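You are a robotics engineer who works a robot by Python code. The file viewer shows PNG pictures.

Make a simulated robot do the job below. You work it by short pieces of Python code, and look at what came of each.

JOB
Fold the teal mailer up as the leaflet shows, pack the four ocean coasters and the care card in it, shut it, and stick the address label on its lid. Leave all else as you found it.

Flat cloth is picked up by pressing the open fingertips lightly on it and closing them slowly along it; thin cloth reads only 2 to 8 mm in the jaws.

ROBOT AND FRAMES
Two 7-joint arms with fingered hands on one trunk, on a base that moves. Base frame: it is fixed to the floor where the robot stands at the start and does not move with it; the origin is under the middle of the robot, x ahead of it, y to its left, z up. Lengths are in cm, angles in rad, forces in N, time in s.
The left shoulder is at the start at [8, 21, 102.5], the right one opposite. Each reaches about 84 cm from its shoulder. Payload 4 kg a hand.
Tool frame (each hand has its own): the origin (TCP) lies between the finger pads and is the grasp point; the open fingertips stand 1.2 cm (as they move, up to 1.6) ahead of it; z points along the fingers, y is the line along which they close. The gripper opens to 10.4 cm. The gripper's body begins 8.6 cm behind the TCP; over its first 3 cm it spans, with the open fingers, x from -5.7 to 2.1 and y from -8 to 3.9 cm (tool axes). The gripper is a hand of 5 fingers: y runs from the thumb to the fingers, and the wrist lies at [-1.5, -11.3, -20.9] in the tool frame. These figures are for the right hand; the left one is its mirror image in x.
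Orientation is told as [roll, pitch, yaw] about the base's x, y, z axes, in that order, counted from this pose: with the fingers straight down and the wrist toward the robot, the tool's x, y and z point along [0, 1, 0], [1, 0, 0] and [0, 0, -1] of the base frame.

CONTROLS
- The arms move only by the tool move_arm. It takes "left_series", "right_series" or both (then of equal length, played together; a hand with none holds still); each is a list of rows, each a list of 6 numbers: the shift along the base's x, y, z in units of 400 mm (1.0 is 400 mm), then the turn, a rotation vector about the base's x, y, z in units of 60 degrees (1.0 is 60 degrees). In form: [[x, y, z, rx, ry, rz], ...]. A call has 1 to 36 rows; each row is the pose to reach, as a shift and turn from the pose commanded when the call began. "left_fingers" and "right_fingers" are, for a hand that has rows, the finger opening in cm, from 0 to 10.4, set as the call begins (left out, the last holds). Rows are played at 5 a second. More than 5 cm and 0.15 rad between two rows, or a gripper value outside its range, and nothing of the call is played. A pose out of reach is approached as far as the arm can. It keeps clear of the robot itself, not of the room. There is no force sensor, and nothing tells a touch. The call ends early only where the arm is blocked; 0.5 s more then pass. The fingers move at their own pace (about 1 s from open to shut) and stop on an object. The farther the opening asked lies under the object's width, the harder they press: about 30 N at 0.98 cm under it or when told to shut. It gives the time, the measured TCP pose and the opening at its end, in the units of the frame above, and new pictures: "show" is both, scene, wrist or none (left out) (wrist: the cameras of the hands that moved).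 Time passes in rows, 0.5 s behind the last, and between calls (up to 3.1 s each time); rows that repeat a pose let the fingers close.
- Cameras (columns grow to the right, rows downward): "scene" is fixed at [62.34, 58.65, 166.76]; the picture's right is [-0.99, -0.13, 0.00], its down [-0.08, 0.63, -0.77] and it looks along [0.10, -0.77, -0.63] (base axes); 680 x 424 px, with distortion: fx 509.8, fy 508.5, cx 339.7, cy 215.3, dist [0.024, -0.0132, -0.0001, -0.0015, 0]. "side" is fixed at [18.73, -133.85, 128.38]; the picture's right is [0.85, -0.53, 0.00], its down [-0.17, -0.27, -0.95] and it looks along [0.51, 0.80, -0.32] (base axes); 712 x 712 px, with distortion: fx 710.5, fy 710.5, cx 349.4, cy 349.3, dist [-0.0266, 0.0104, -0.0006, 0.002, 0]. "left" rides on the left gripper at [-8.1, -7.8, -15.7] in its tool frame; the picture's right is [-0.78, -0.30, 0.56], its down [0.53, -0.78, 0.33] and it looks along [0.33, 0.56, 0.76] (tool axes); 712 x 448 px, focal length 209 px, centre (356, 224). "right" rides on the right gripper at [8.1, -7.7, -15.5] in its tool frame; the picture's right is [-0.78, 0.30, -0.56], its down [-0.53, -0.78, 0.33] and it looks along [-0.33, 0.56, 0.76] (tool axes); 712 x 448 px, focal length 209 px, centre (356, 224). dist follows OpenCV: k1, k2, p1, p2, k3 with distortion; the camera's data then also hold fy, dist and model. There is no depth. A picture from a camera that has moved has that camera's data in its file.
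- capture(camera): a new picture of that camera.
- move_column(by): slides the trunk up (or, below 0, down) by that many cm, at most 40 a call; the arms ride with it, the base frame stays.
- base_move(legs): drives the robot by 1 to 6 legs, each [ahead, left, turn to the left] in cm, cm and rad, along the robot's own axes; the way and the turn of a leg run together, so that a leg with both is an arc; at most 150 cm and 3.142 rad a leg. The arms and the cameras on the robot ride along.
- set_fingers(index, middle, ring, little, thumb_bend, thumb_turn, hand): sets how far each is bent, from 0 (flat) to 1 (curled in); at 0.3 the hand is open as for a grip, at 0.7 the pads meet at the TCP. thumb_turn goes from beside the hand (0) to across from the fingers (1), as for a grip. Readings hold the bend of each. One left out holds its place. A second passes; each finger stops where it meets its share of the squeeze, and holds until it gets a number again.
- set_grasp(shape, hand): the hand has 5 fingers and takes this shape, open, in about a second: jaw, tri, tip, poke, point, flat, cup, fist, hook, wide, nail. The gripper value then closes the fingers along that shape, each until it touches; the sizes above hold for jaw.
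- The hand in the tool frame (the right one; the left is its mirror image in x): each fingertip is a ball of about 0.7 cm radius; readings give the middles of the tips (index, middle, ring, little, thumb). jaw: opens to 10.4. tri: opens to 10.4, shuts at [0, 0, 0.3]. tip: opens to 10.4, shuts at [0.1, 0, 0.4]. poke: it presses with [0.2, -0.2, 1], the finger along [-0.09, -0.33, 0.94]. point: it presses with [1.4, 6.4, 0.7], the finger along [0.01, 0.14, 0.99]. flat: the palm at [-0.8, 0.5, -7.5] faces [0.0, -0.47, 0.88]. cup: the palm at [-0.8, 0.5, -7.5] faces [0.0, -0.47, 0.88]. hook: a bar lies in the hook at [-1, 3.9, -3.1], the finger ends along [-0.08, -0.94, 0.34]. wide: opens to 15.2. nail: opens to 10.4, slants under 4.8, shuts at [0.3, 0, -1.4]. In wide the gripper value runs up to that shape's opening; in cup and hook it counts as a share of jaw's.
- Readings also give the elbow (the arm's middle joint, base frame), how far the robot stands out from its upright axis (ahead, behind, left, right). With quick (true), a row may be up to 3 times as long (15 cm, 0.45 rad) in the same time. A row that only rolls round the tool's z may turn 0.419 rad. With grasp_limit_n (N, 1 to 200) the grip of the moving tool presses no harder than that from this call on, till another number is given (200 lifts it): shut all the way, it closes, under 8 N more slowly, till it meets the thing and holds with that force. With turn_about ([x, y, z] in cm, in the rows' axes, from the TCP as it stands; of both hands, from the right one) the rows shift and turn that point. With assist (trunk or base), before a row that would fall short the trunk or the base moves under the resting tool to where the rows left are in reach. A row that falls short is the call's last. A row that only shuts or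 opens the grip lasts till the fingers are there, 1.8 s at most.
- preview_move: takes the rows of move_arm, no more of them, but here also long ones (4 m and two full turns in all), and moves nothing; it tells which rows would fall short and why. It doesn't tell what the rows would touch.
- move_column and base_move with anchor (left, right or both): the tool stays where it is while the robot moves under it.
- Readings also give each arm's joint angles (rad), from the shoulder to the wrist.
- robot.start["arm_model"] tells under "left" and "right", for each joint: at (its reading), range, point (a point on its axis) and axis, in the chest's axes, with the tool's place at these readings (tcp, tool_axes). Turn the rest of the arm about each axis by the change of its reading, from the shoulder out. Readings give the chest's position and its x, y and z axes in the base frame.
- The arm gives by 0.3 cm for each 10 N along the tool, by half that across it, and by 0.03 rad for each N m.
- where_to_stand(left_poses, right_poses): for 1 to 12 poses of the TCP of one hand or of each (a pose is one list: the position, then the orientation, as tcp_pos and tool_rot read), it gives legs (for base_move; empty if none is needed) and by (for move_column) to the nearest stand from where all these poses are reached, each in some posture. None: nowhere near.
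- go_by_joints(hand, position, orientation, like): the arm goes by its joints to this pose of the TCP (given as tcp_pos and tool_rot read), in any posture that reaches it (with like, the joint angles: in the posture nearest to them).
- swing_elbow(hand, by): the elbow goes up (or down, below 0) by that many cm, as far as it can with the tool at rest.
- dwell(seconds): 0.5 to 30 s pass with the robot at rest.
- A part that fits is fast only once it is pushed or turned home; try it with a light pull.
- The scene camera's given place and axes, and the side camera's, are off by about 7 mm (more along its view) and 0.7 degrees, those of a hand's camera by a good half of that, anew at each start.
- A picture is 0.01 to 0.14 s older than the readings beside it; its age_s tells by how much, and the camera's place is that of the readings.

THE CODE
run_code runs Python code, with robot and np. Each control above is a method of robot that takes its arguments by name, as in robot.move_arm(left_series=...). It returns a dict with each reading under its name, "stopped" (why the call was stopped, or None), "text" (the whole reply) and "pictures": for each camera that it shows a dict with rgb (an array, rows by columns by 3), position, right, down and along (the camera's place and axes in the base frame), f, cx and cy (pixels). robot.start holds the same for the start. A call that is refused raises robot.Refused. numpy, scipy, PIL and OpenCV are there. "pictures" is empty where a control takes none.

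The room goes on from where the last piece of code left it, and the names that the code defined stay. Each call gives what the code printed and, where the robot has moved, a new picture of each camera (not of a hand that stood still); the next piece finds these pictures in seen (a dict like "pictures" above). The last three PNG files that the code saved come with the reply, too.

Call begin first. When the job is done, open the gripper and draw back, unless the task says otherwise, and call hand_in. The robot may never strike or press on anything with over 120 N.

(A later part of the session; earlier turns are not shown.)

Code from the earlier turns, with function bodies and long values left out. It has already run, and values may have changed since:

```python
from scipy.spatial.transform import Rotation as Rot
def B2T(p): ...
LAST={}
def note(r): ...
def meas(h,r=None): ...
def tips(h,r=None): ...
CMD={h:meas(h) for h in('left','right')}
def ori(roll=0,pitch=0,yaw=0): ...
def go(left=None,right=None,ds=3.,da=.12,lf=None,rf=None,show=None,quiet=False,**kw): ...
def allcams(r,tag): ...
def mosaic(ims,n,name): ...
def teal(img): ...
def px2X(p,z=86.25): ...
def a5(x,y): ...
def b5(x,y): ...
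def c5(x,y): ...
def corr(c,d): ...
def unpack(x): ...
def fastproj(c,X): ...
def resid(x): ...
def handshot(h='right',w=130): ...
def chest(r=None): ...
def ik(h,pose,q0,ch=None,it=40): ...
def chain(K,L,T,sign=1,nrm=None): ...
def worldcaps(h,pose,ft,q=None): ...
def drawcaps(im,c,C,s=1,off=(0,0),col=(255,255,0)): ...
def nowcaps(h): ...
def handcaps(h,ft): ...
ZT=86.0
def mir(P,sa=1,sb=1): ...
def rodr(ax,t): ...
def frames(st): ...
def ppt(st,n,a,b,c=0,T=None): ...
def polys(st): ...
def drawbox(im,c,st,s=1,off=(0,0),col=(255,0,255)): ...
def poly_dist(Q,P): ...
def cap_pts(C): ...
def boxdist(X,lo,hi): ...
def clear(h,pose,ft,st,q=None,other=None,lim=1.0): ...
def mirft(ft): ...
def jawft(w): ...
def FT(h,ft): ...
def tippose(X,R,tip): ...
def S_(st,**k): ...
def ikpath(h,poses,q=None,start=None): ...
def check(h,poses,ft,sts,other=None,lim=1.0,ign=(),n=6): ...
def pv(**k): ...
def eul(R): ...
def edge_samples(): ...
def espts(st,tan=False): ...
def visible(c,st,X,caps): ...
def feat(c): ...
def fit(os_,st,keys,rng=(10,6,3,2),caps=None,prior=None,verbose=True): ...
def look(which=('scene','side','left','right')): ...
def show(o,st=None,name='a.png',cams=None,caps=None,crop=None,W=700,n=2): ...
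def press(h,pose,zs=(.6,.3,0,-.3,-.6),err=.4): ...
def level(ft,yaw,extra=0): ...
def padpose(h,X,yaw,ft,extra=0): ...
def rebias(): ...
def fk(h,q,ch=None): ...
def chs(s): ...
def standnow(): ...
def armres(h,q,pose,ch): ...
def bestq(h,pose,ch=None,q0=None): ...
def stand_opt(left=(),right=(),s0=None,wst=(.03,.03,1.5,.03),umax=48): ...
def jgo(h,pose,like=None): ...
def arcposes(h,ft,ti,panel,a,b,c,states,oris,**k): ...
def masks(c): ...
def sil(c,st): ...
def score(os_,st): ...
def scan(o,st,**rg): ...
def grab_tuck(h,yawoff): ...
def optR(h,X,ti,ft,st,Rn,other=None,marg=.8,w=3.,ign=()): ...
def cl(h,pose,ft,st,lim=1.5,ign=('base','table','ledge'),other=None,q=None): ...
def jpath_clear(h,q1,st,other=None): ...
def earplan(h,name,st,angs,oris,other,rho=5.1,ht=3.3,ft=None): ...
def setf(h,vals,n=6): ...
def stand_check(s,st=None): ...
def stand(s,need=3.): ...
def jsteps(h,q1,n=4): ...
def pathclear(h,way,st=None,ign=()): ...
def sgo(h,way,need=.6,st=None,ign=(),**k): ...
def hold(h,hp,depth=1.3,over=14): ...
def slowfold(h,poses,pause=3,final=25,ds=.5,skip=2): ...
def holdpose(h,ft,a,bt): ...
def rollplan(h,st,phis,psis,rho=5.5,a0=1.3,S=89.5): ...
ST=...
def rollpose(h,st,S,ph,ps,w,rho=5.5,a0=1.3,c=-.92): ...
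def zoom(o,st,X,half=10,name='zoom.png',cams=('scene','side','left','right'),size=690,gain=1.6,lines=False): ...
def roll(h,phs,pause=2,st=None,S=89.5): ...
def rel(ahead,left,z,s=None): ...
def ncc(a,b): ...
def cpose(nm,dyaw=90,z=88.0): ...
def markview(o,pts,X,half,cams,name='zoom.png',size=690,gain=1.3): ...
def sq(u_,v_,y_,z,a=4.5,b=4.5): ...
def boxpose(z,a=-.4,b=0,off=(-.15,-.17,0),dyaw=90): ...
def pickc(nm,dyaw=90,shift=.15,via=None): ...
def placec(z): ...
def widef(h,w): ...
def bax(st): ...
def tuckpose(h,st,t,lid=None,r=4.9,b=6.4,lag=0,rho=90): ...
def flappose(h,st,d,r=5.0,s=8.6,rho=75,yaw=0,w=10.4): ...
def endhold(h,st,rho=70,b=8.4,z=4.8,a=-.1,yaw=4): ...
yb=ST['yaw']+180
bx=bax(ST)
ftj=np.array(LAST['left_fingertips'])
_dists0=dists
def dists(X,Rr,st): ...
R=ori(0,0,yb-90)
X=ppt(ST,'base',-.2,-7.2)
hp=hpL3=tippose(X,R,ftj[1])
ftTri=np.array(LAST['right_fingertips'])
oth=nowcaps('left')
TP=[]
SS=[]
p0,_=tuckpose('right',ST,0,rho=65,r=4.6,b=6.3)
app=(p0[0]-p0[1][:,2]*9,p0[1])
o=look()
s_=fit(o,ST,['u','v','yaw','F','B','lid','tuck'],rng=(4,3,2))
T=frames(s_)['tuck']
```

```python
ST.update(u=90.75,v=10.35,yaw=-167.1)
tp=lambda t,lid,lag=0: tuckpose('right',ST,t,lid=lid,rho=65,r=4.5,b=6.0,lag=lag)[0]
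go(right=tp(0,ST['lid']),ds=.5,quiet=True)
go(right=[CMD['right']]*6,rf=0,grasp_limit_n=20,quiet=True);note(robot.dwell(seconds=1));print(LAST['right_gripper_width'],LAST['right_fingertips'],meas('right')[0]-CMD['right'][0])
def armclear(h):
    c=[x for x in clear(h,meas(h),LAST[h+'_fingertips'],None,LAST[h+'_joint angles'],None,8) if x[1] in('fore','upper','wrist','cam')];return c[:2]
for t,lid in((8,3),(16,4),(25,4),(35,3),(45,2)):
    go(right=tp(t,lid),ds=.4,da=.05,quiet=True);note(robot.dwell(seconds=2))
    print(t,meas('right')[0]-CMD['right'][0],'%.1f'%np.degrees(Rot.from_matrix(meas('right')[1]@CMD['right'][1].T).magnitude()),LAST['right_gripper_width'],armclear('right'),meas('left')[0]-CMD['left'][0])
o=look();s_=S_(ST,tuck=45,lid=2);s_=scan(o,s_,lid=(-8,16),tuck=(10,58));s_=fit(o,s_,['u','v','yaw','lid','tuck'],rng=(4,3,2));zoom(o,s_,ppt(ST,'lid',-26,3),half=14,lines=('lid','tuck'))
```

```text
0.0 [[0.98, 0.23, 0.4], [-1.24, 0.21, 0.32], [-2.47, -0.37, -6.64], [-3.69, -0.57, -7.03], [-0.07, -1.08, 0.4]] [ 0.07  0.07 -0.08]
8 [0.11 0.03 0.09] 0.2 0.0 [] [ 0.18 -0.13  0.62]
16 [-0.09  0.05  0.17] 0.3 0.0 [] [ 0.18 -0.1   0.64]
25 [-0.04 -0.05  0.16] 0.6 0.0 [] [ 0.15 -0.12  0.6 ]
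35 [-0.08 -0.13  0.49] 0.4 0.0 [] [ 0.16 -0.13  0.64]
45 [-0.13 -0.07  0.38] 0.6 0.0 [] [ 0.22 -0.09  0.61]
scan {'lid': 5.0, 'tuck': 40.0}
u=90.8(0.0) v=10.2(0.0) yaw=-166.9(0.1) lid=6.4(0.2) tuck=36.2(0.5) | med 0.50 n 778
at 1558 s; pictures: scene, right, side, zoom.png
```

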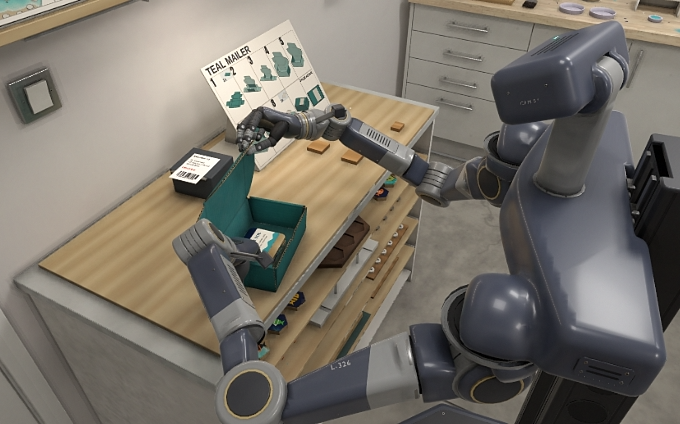

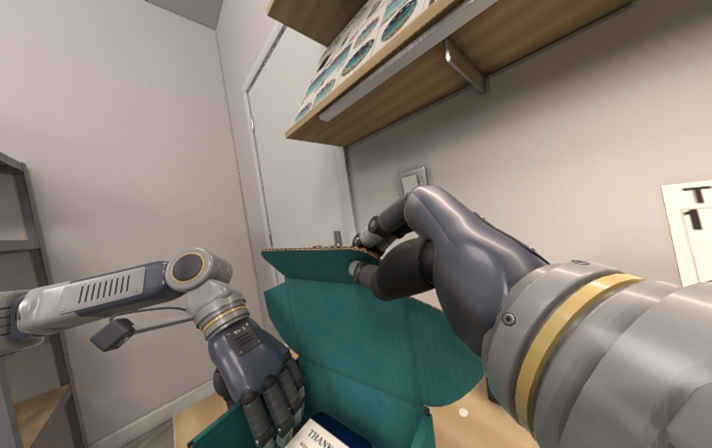

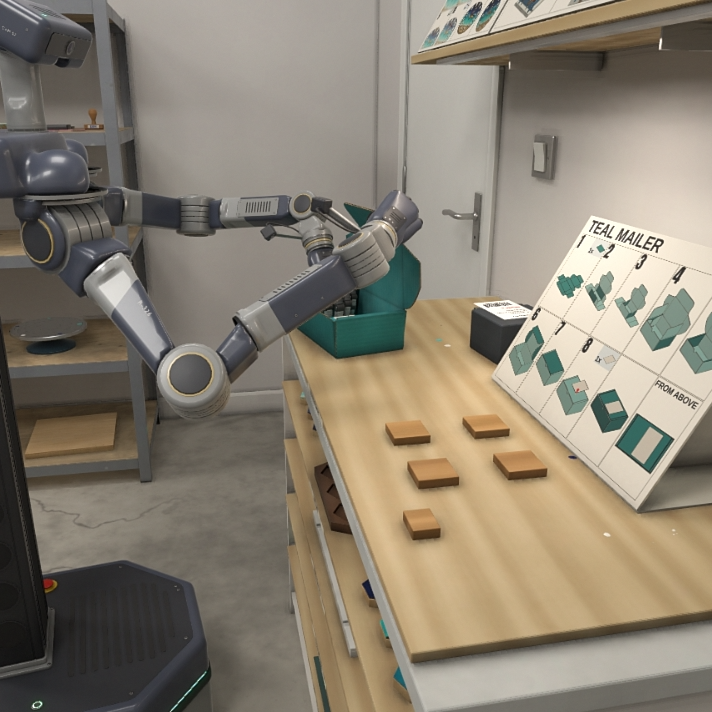

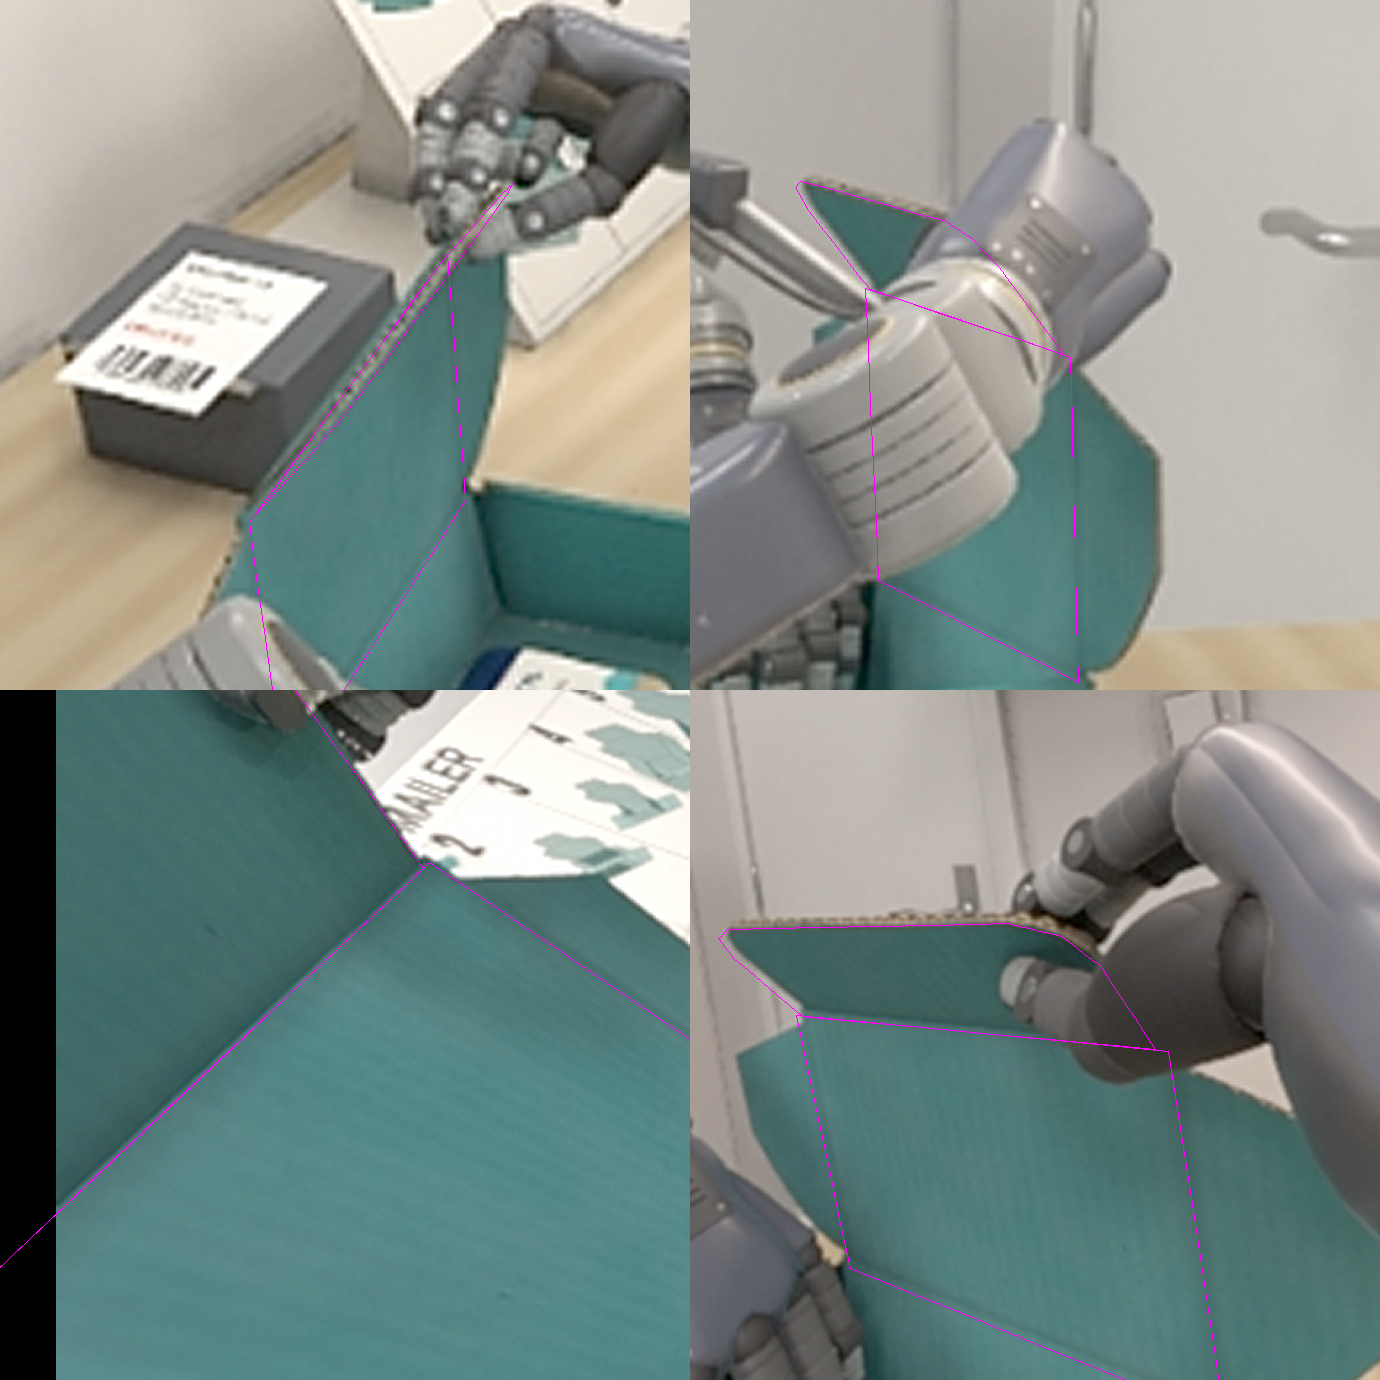

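```python
for t,lid in((54,1),(62,1),(70,0),(78,0),(85,0),(92,0),(98,0)):
    go(right=tp(t,lid,lag=max(0,(t-45)*.12)),ds=.4,da=.05,quiet=True);note(robot.dwell(seconds=2))
    ac=armclear('right')
    print(t,meas('right')[0]-CMD['right'][0],'%.1f'%np.degrees(Rot.from_matrix(meas('right')[1]@CMD['right'][1].T).magnitude()),ac,B2T(np.array(LAST['right_elbow'])).round(1) if 'right_elbow' in LAST else '',LAST['right_joint angles'])
    if ac and ac[0][0]<2.2: print('low forearm');break
o=look();s_=S_(ST,tuck=t-6,lid=3);s_=scan(o,s_,lid=(-8,16),tuck=(t-30,t+10));s_=fit(o,s_,['u','v','yaw','lid','tuck'],rng=(4,3,2));zoom(o,s_,ppt(ST,'lid',-24,3),half=16,lines=('lid','tuck'))
```

```text
54 [-0.05 -0.01  0.23] 0.3 [] [ 62.1 -23.1  90.8] [0.78, 0.883, -0.752, 1.368, 2.152, -0.84, -0.578]
62 [ 0.04 -0.02  0.09] 0.4 [(6.91, 'fore', 'table'), (7.57, 'fore', 'ledge')] [ 61.2 -21.5  89.1] [0.735, 0.817, -0.677, 1.346, 2.208, -0.892, -0.77]
70 [ 0.04 -0.01  0.3 ] 0.4 [(5.66, 'fore', 'table'), (6.31, 'fore', 'ledge')] [ 61.4 -19.7  88.7] [0.684, 0.782, -0.611, 1.297, 2.264, -0.951, -0.939]
78 [ 0.03 -0.1   0.09] 0.3 [(4.35, 'fore', 'table'), (4.98, 'fore', 'ledge')] [ 61.  -19.4  88.1] [0.644, 0.756, -0.567, 1.236, 2.351, -1.031, -1.141]
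85 [ 0.01 -0.1   0.15] 0.4 [(3.2, 'fore', 'table'), (3.95, 'fore', 'ledge')] [ 61.2 -18.   87.6] [0.597, 0.744, -0.513, 1.176, 2.403, -1.112, -1.288]
92 [ 0.02 -0.16  0.19] 0.5 [(2.27, 'fore', 'table'), (2.96, 'fore', 'ledge')] [ 62.  -17.2  87.8] [0.55, 0.75, -0.464, 1.098, 2.449, -1.21, -1.436]
98 [-0.16 -0.12  0.18] 0.3 [(1.48, 'fore', 'table'), (2.15, 'fore', 'ledge')] [ 62.8 -16.4  88.4] [0.51, 0.764, -0.429, 1.019, 2.485, -1.3, -1.55]
low forearm
scan {'lid': 2.0, 'tuck': 101.3}
u=90.7(0.0) v=10.2(0.0) yaw=-166.9(0.1) lid=1.8(0.2) tuck=101.1(0.1) | med 0.56 n 667
at 1579 s; pictures: scene, right, side, zoom.png
```

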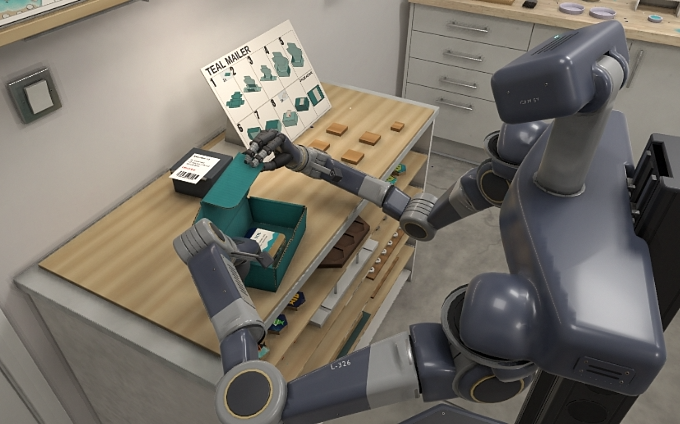

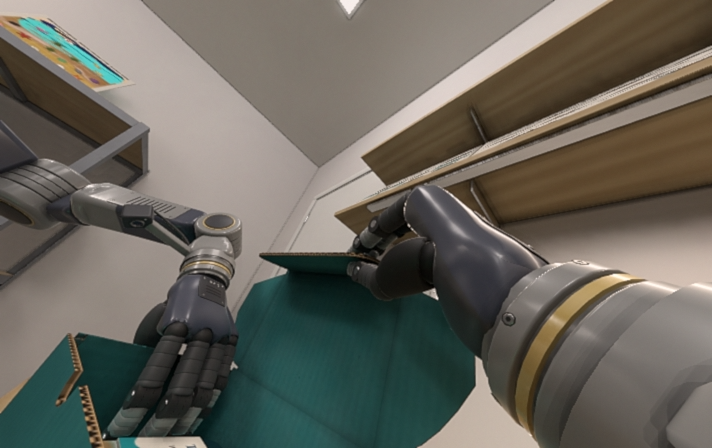

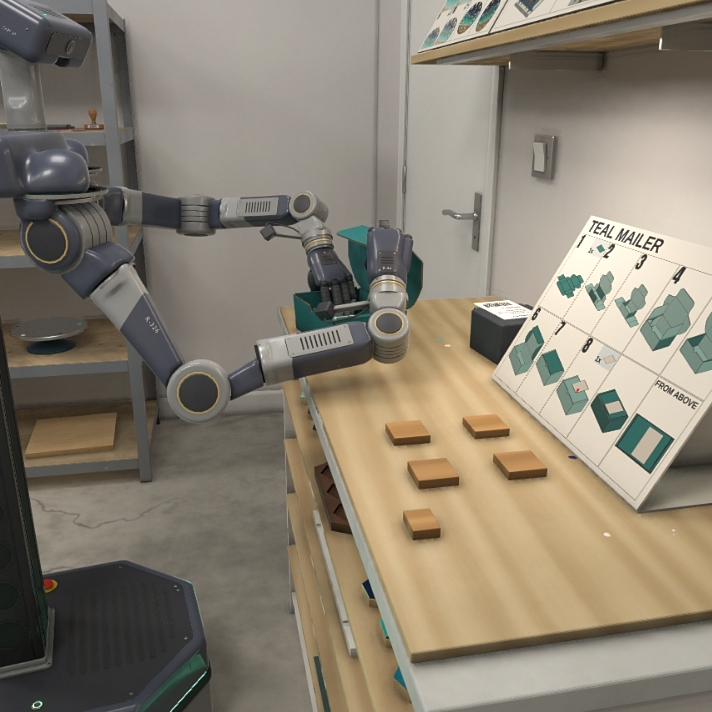

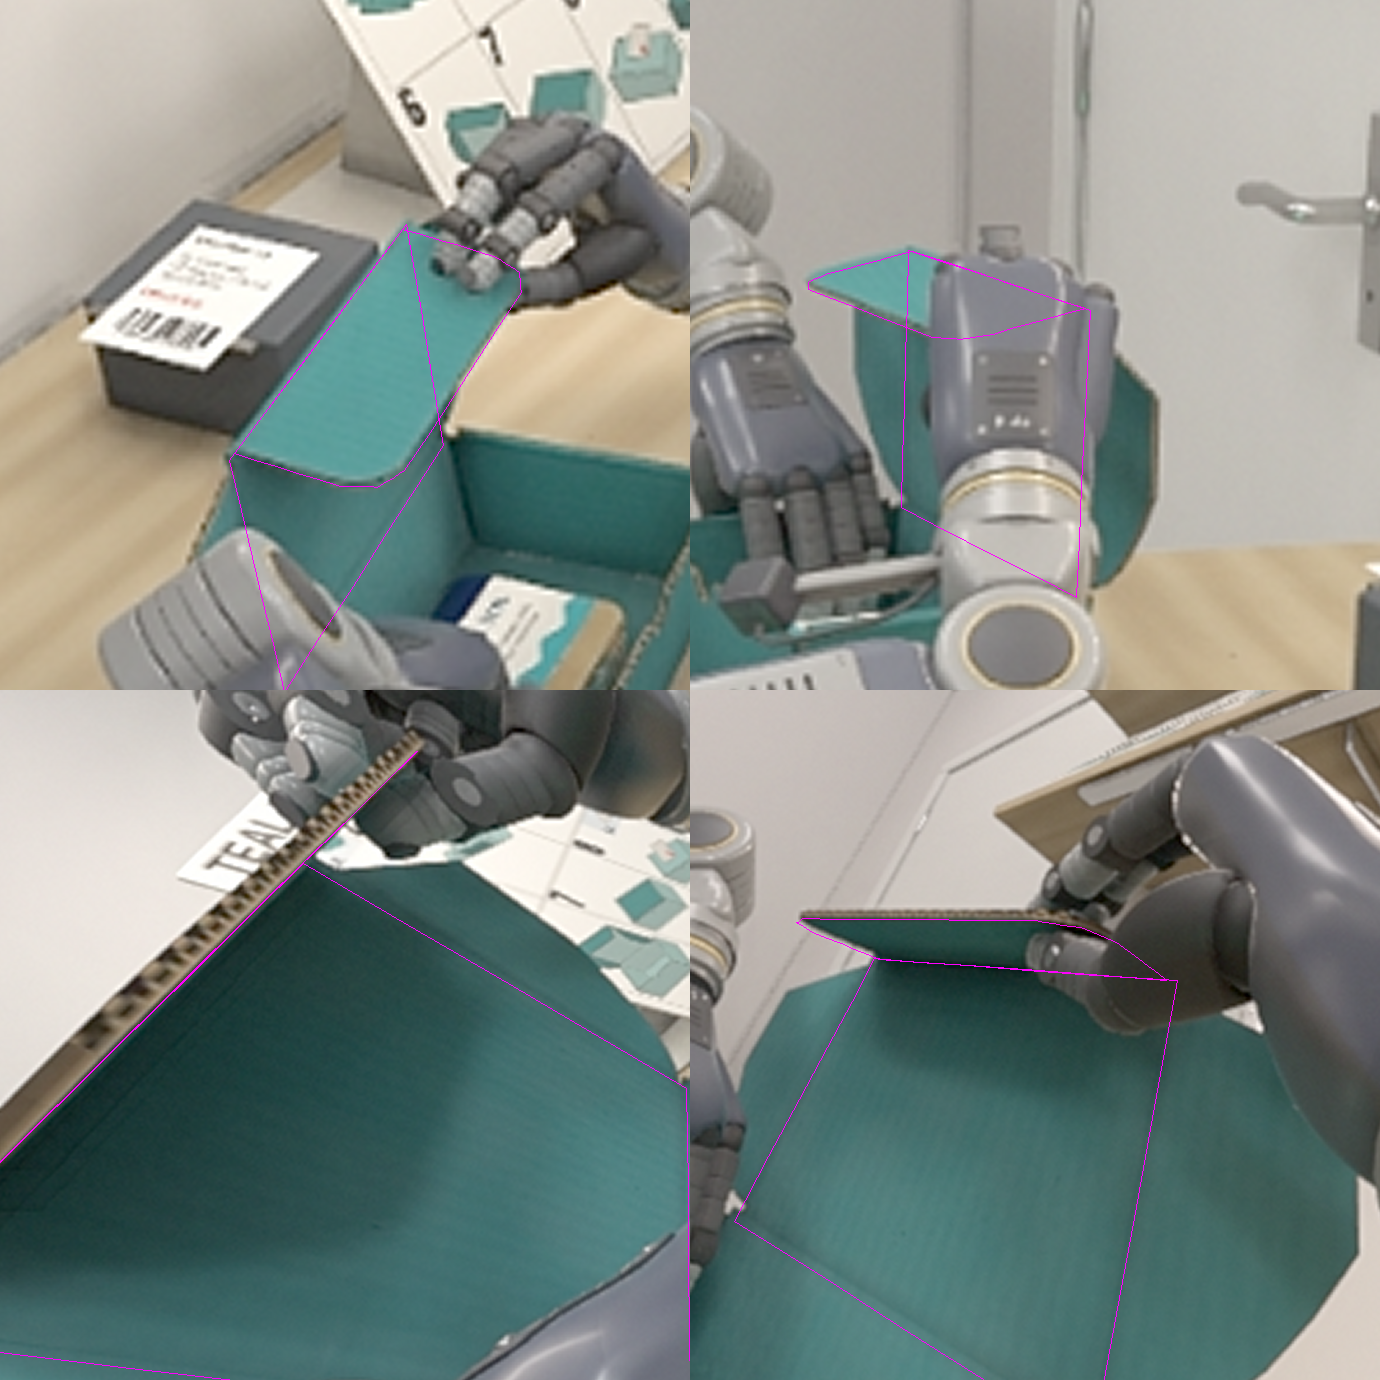

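```python
note(robot.dwell(seconds=8))
go(right=[tp(88,0,lag=6),tp(78,0,lag=4)],ds=.5,da=.05,quiet=True)
go(right=[CMD['right']]*4,rf=3.5,quiet=True)
p,R=CMD['right']
go(right=[(p-R[:,2]*4+[0,0,.3],R),(p-R[:,2]*9+[0,0,2],R)],ds=1,quiet=True);print(armclear('right'))
note(robot.dwell(seconds=2))
o=look();s_=S_(ST,tuck=80,lid=1);s_=scan(o,s_,lid=(-8,16),tuck=(55,103));s_=fit(o,s_,['u','v','yaw','lid','tuck'],rng=(4,3,2));show(o,s_,'now.png')
```

```text
[(6.78, 'fore', 'table'), (7.39, 'fore', 'items')]
scan {'lid': -2.0, 'tuck': 79.0}
u=90.8(0.0) v=10.2(0.0) yaw=-166.8(0.1) lid=-1.4(0.2) tuck=78.4(0.1) | med 0.58 n 722
at 1595 s; pictures: scene, right, side, now.png
```

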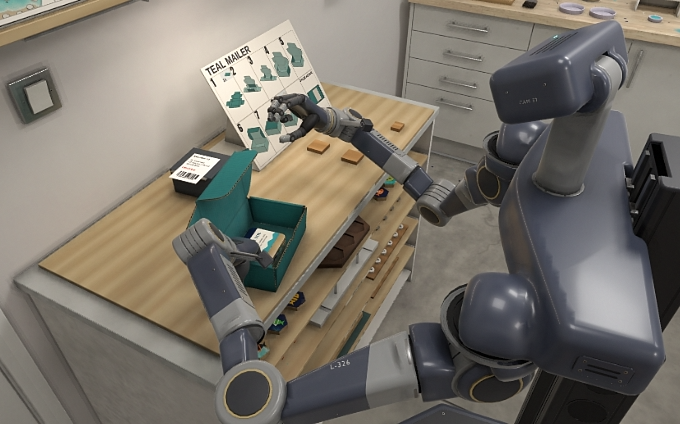

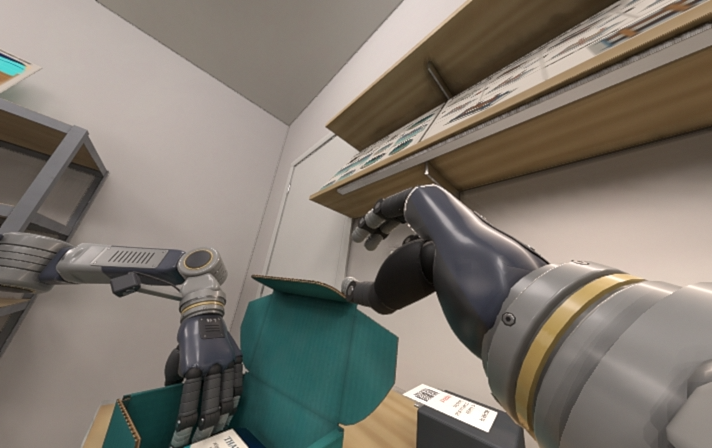

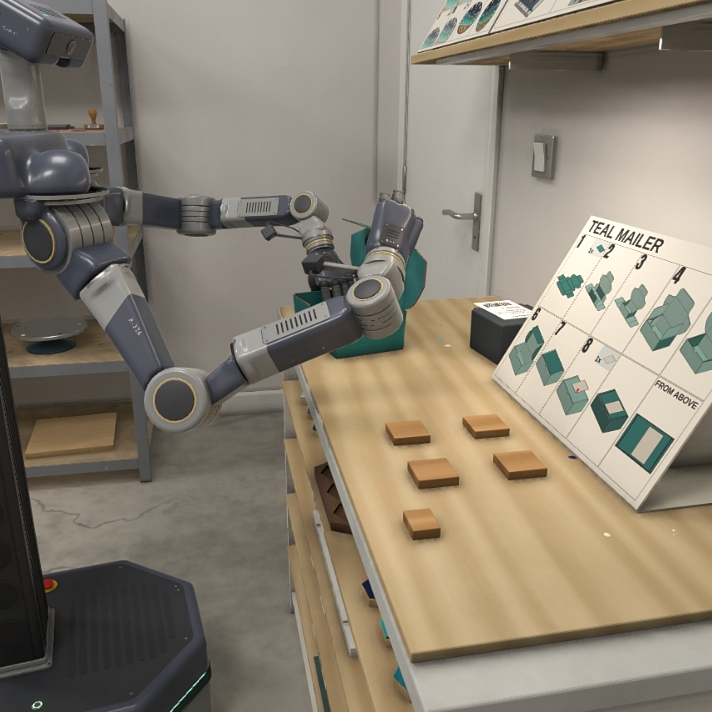

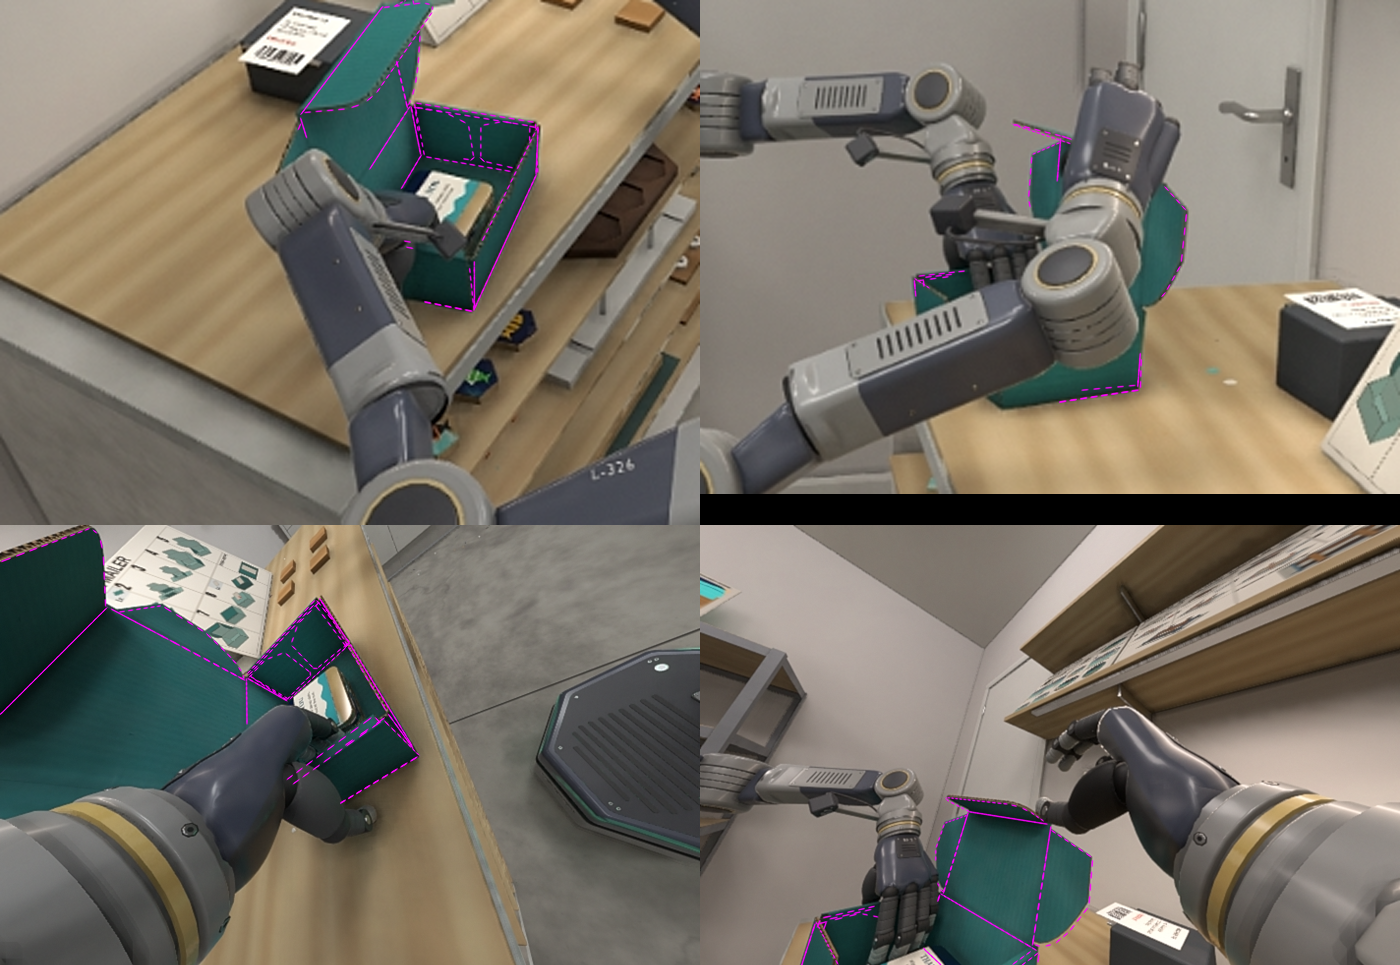

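```python
ST.update({k:s_[k] for k in('u','v','yaw','lid','tuck')});bx=bax(ST);yb=ST['yaw']+180
p,R=CMD['right']
FPd=[(-12,15),(0,15),(20,10),(40,0),(60,-10),(80,-18),(100,-25),(114,-28)]
FP=[];SS=[]
for d,yw in FPd:
    q,s_=flappose('right',ST,d,r=5.0,s=8.8,rho=72,yaw=yw);FP.append(q);SS.append(s_ if d>=0 else ST)
check('right',FP,jawft(10.4),SS,other=nowcaps('left'),lim=2.0)
way=[(p+[0,-6,2],ori(75,-25,yb)),(FP[0][0]+bx*8+[0,0,3],FP[0][1]),(FP[0][0]+bx*4+[1,0,0],FP[0][1]),FP[0]]
pv(right=way+FP[1:])
```

```text
0 [ 98.41  -4.37 101.33] ik 0.0 0.0 j6 0.46 m0/dp:1.0 t0/dp:1.1 t1/dp:1.4 t2/dp:1.7 p0/dp:1.8
1 [ 97.49  -4.89 101.41] ik 0.0 0.0 j6 0.46 m0/dp:-0.0 t0/dp:0.0 t1/dp:0.3 t2/dp:0.7 m1/dp:1.2 m2/dp:1.6
2 [ 95.52  -4.86 101.56] ik 0.0 0.0 j6 0.60 t0/dp:0.1 m0/dp:0.3 t1/dp:0.4 t2/dp:1.0 m1/dp:1.6 m2/dp:2.0
3 [ 93.36  -3.71 101.69] ik 0.0 0.0 j1 0.81 t0/dp:0.1 t1/dp:0.5 m0/dp:0.6 t2/dp:1.2 m1/dp:1.7
4 [ 91.54  -1.92 101.8 ] ik 0.0 0.0 j1 0.66 t0/dp:0.1 t1/dp:0.5 m0/dp:0.8 t2/dp:1.3 m1/dp:1.8
5 [ 90.26   0.18 101.87] ik 0.0 0.0 j1 0.58 t0/dp:0.1 t1/dp:0.5 m0/dp:1.0 t2/dp:1.4 m1/dp:1.9
6 [ 89.59   2.52 101.9 ] ik 0.0 0.0 j1 0.57 t0/dp:0.1 t1/dp:0.5 m0/dp:1.2 t2/dp:1.4 m1/dp:1.8
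7 [ 89.49   4.06 101.88] ik 0.0 0.0 j4 0.57 t0/dp:0.1 t1/dp:0.5 m0/dp:1.3 t2/dp:1.4 m1/dp:1.7
right hand would fall short: row 2 (row 2: joint 4 at its end (1 is at the shoulder); short by 1.0 cm and 0.052 rad; another posture of the arm reaches the last pose; with assist the robot looks for a place from which the rows are in reach)
at 1595 s; pictures: scene, side
```

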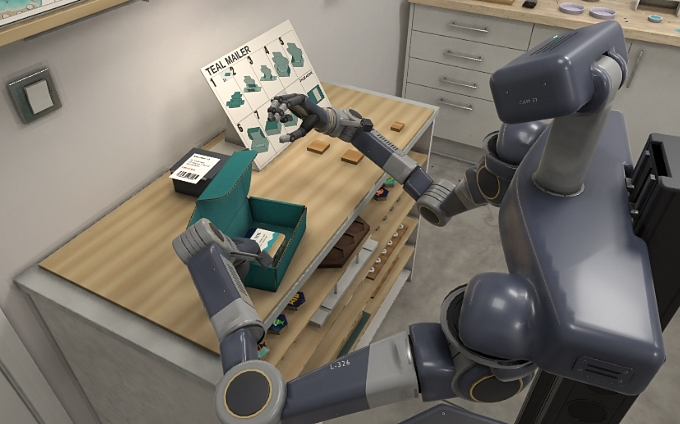

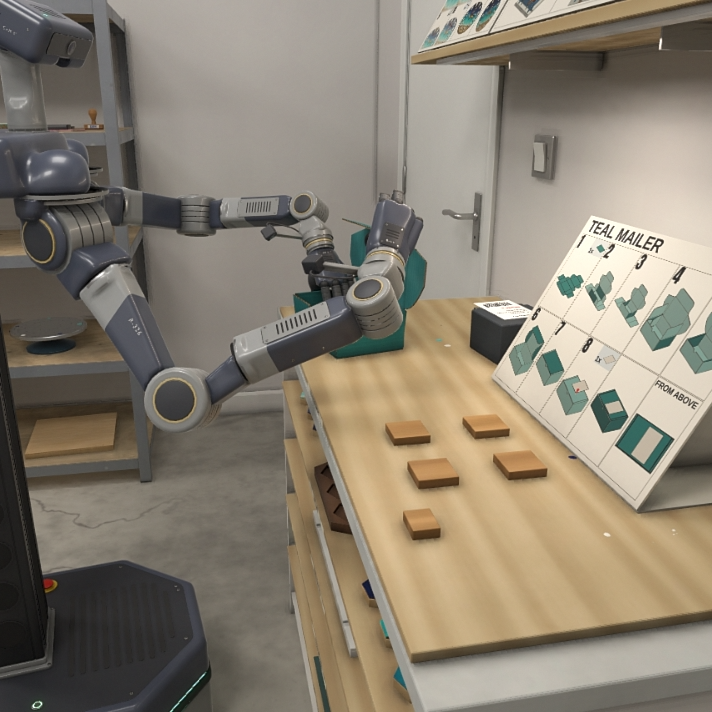

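```python
FPd=[(-12,3),(0,3),(20,0),(40,-6),(60,-13),(80,-19),(100,-25),(114,-28)]
def flapplan(h,st):
    FP=[];SS=[]
    for d,yw in FPd:
        q,s_=flappose(h,st,d,r=5.0,s=8.8,rho=72,yaw=yw);FP.append(q);SS.append(s_ if d>=0 else st)
    return FP,SS
FP,SS=flapplan('right',ST)
check('right',FP[:3],jawft(10.4),SS,other=nowcaps('left'),lim=1.5)
p,R=CMD['right']
way=[(p+[-3,-6,2],ori(75,-25,yb-10)),(FP[0][0]+bx*6+[-1,0,2],FP[0][1])]
pv(right=way+FP)
sgo('right',way[:1]);note(robot.set_grasp(shape='jaw',hand='right'))
sgo('right',way[1:]+[(FP[0][0]+bx*3,FP[0][1]),FP[0]],rf=10.4,need=.4)
print(LAST['right_joint angles'],armclear('right'))
slowfold('right',FP[1:5],pause=2.5,final=2.5,ds=.45,skip=1)
o=look();s_=S_(ST,dp=55,lid=4);s_=scan(o,s_,lid=(-6,18),dp=(25,73));s_=fit(o,s_,['u','v','yaw','lid','tuck','dp'],rng=(4,3,2));zoom(o,s_,ppt(ST,'lid',-20,9),half=14,lines=('lid','dp'))
print(meas('left')[0]-CMD['left'][0])
```

```text
0 [ 97.84  -3.27 101.33] ik 0.0 0.0 j5 0.76 m0/dp:0.6 t0/dp:0.8 t1/dp:1.2 p0/dp:1.3 t2/dp:1.4
1 [ 96.92  -3.79 101.41] ik 0.0 0.0 j5 0.76 m0/dp:-0.3 t0/dp:-0.2 t1/dp:0.2 t2/dp:0.5 m1/dp:0.9 m2/dp:1.3
2 [ 95.1   -3.91 101.56] ik 0.0 0.0 j5 0.80 t0/dp:0.1 m0/dp:0.1 t1/dp:0.4 t2/dp:0.8 m1/dp:1.3
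every row is in reach
[0.892, 1.18, -0.976, 0.986, 2.117, -1.23, 0.143] []
scan {'lid': 16.0, 'dp': 41.0}
u=90.5(0.0) v=10.4(0.0) yaw=-168.1(0.1) lid=15.7(0.2) tuck=76.5(0.5) dp=36.5(0.9) | med 0.50 n 869
[ 0.1  -0.19  0.63]
at 1614 s; pictures: scene, right, side, zoom.png
```

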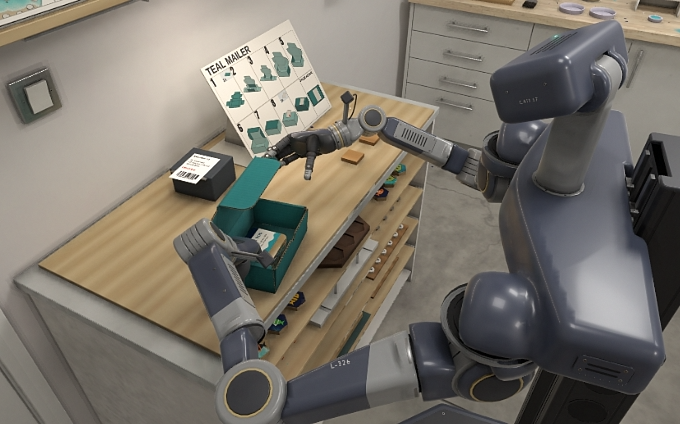

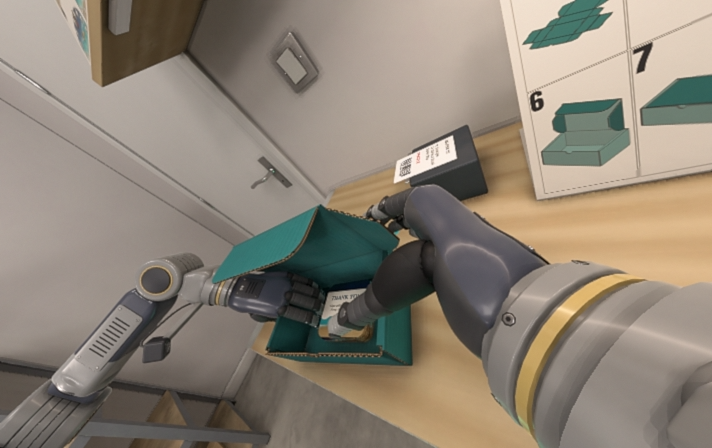

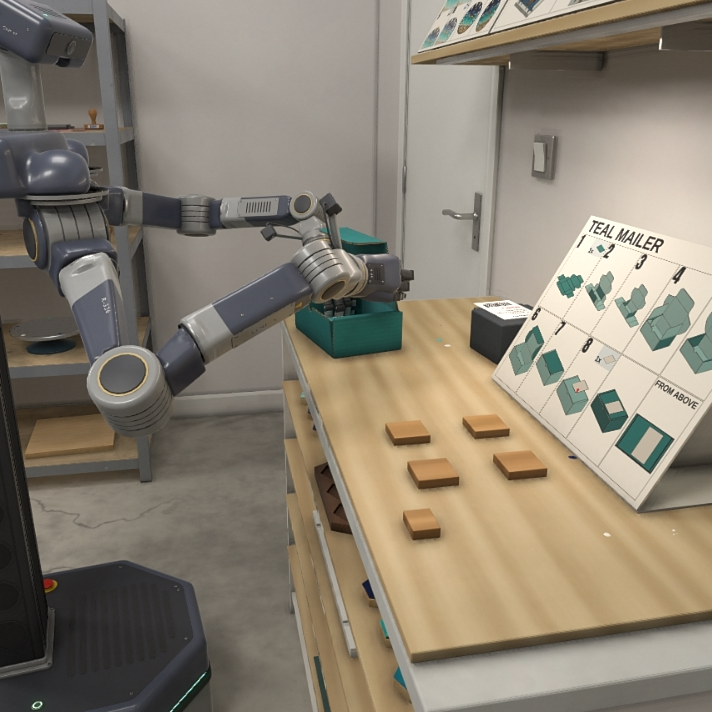

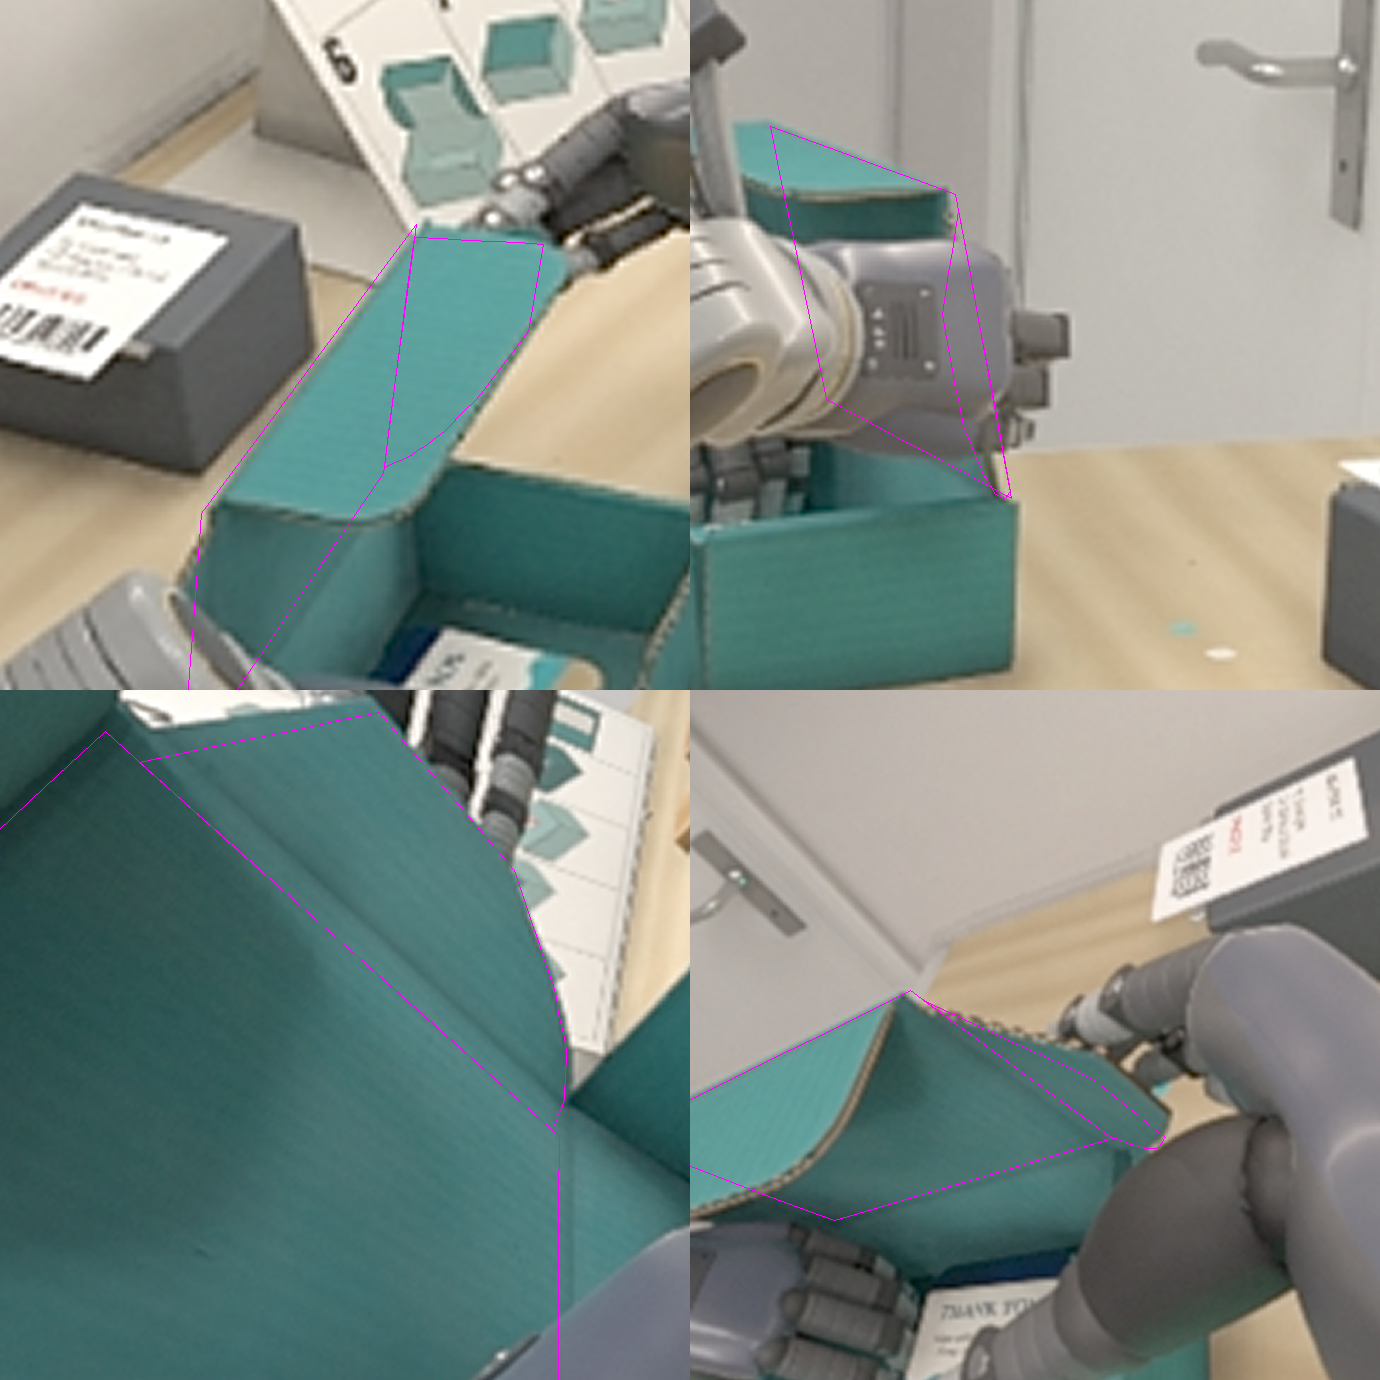

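```python
s_=fit(o,S_(s_,B=90,lid=12,u=90.75,v=10.2,yaw=-167),['u','v','yaw','B','lid','tuck','dp'],rng=(4,3,2))
T=frames(s_)['dp'];print((((tips('right')-T[1])@T[0])-[-13.68,9.15,0]).round(1),meas('right')[0]-CMD['right'][0])
print(cl('left',meas('left'),LAST['left_fingertips'],s_,2.5,ign=('base','table','ledge','stack','eFm','eBm','Im','Pm','Sm')))
zoom(o,s_,ppt(ST,'lid',-18,9),half=14,lines=('lid','dp','Sp','Ip'))
```

```text
u=90.6(0.0) v=10.4(0.0) yaw=-168.2(0.1) B=94.3(0.4) lid=5.1(0.6) tuck=79.8(0.3) dp=28.8(0.6) | med 0.48 n 956
[[ -9.2   3.4  -0.7]
 [ -7.6   3.9  -1.6]
 [ -6.2   4.9  -1.6]
 [ -5.4   7.1  -1.8]
 [-10.6   7.1   9.7]] [ 0.17 -0.14 -0.04]
wrist/dm:0.0 palm/dm:0.2 palm/lid:0.2 flange/dm:0.3 p3/lid:0.8 p3/dm:0.9 p3/B:1.4 m3/B:1.5
at 1614 s; pictures: zoom.png
```

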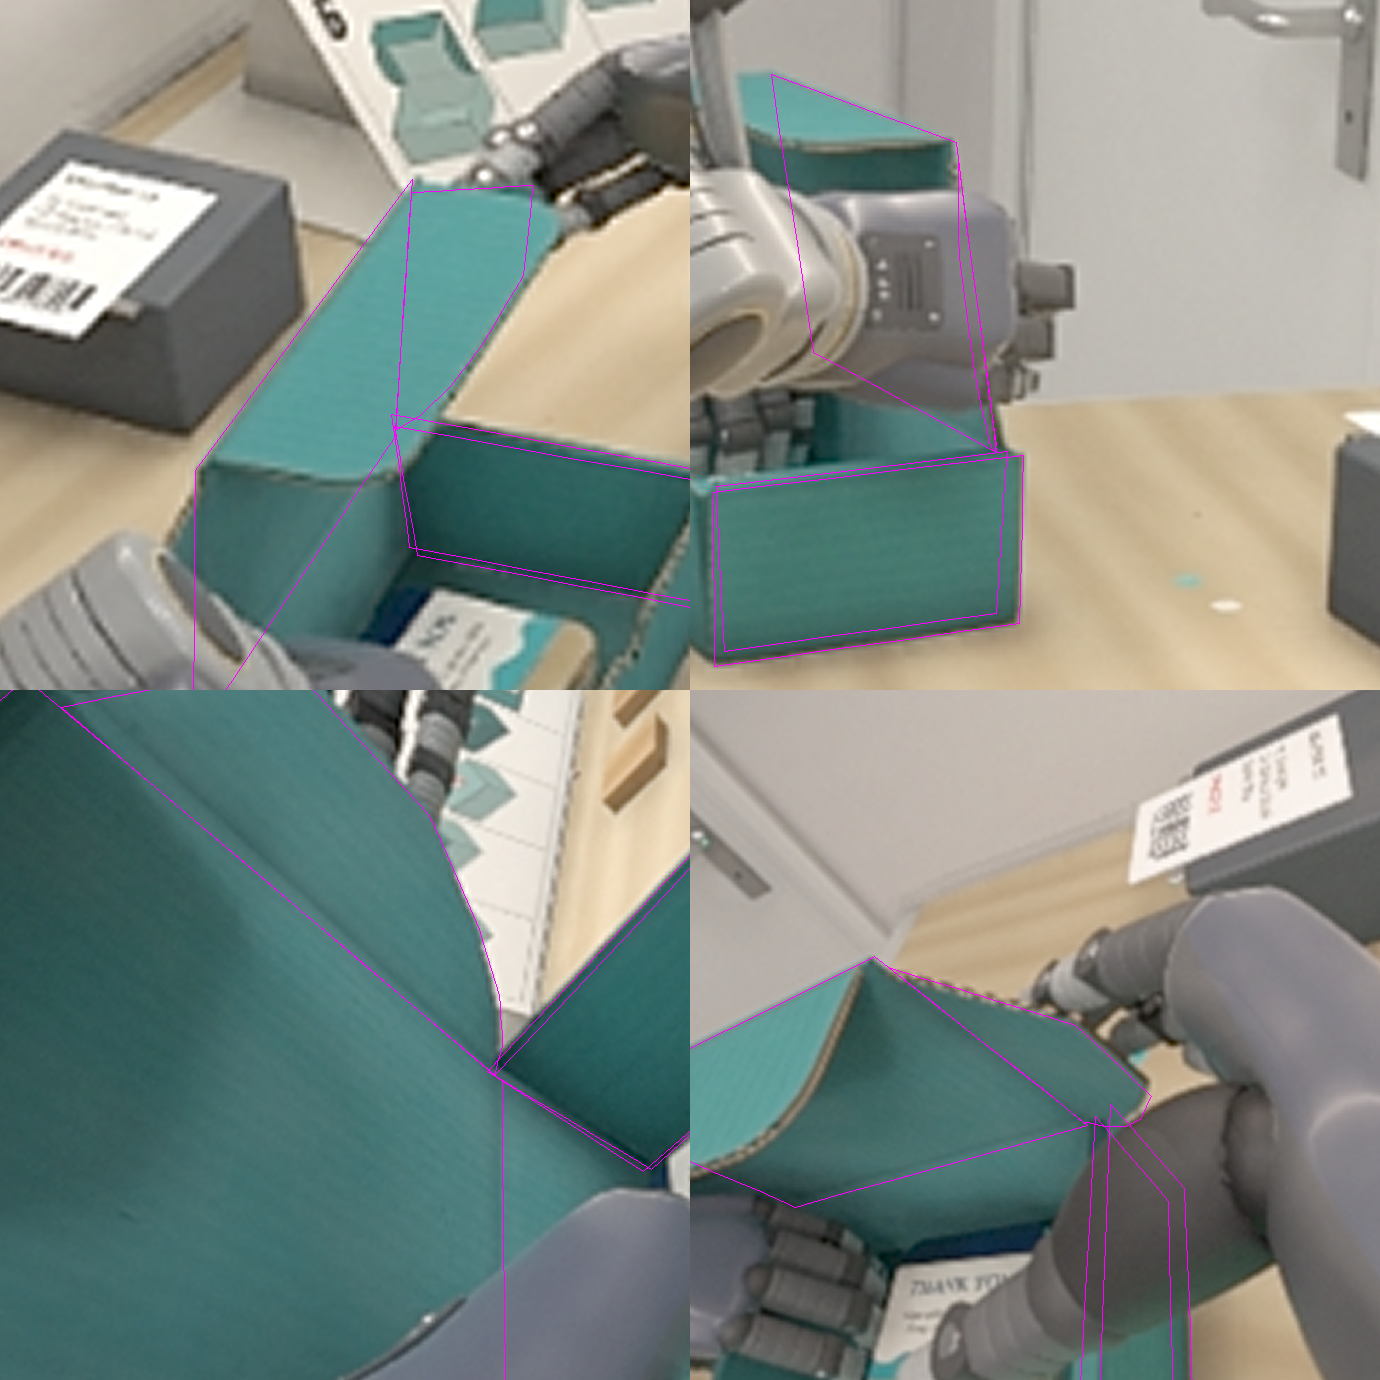

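```python
ST.update(u=90.65,v=10.35,yaw=-167.8,tuck=79)
def flap2(h,d,yw,B=93,lid=5,r=5.1): return flappose(h,S_(ST,B=B,lid=lid),d,r=r,s=8.6,rho=74,yaw=yw)
go(right=[FP[3],flap2('right',0,0)[0]],ds=.5,quiet=True);note(robot.dwell(seconds=1))
o=look();s_=fit(o,S_(ST,B=90,lid=3,dp=15),['u','v','yaw','B','lid','tuck','dp'],rng=(6,4,3,2))
T=frames(s_)['dp'];print((((tips('right')-T[1])@T[0])-[-13.68,9.15,0]).round(1))
slowfold('right',[flap2('right',d,yw)[0] for d,yw in((15,0),(28,-2),(40,-5),(52,-9),(64,-13))],pause=3,final=3,ds=.4,skip=1)
o=look();s_=fit(o,S_(ST,B=93,lid=5,dp=62),['u','v','yaw','B','lid','tuck','dp'],rng=(8,6,4,3,2))
T=frames(s_)['dp'];print((((tips('right')-T[1])@T[0])-[-13.68,9.15,0]).round(1),meas('right')[0]-CMD['right'][0],meas('left')[0]-CMD['left'][0])
zoom(o,s_,ppt(ST,'lid',-18,9),half=14,lines=('lid','dp','Sp','Ip'))
```

```text
u=90.4(0.0) v=10.4(0.0) yaw=-168.2(0.1) B=93.3(0.5) lid=-2.8(0.7) tuck=78.3(0.3) dp=17.3(0.6) | med 0.54 n 867
[[-8.8  5.  -1.5]
 [-7.1  5.4 -1.7]
 [-5.5  6.2 -1.9]
 [-4.6  8.3 -2.3]
 [-8.2  8.9  9.7]]
u=90.5(0.0) v=10.4(0.0) yaw=-168.5(0.1) B=93.5(0.4) lid=1.6(0.7) tuck=79.9(0.3) dp=60.9(0.5) | med 0.51 n 921
[[-8.3  5.1 -1. ]
 [-6.7  5.6 -1. ]
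 [-5.1  6.3 -1.5]
 [-4.2  8.  -2.9]
 [-8.8 14.3  6.8]] [ 0.08 -0.01 -0.1 ] [ 0.24 -0.15  0.55]
at 1635 s; pictures: scene, right, side, zoom.png
```

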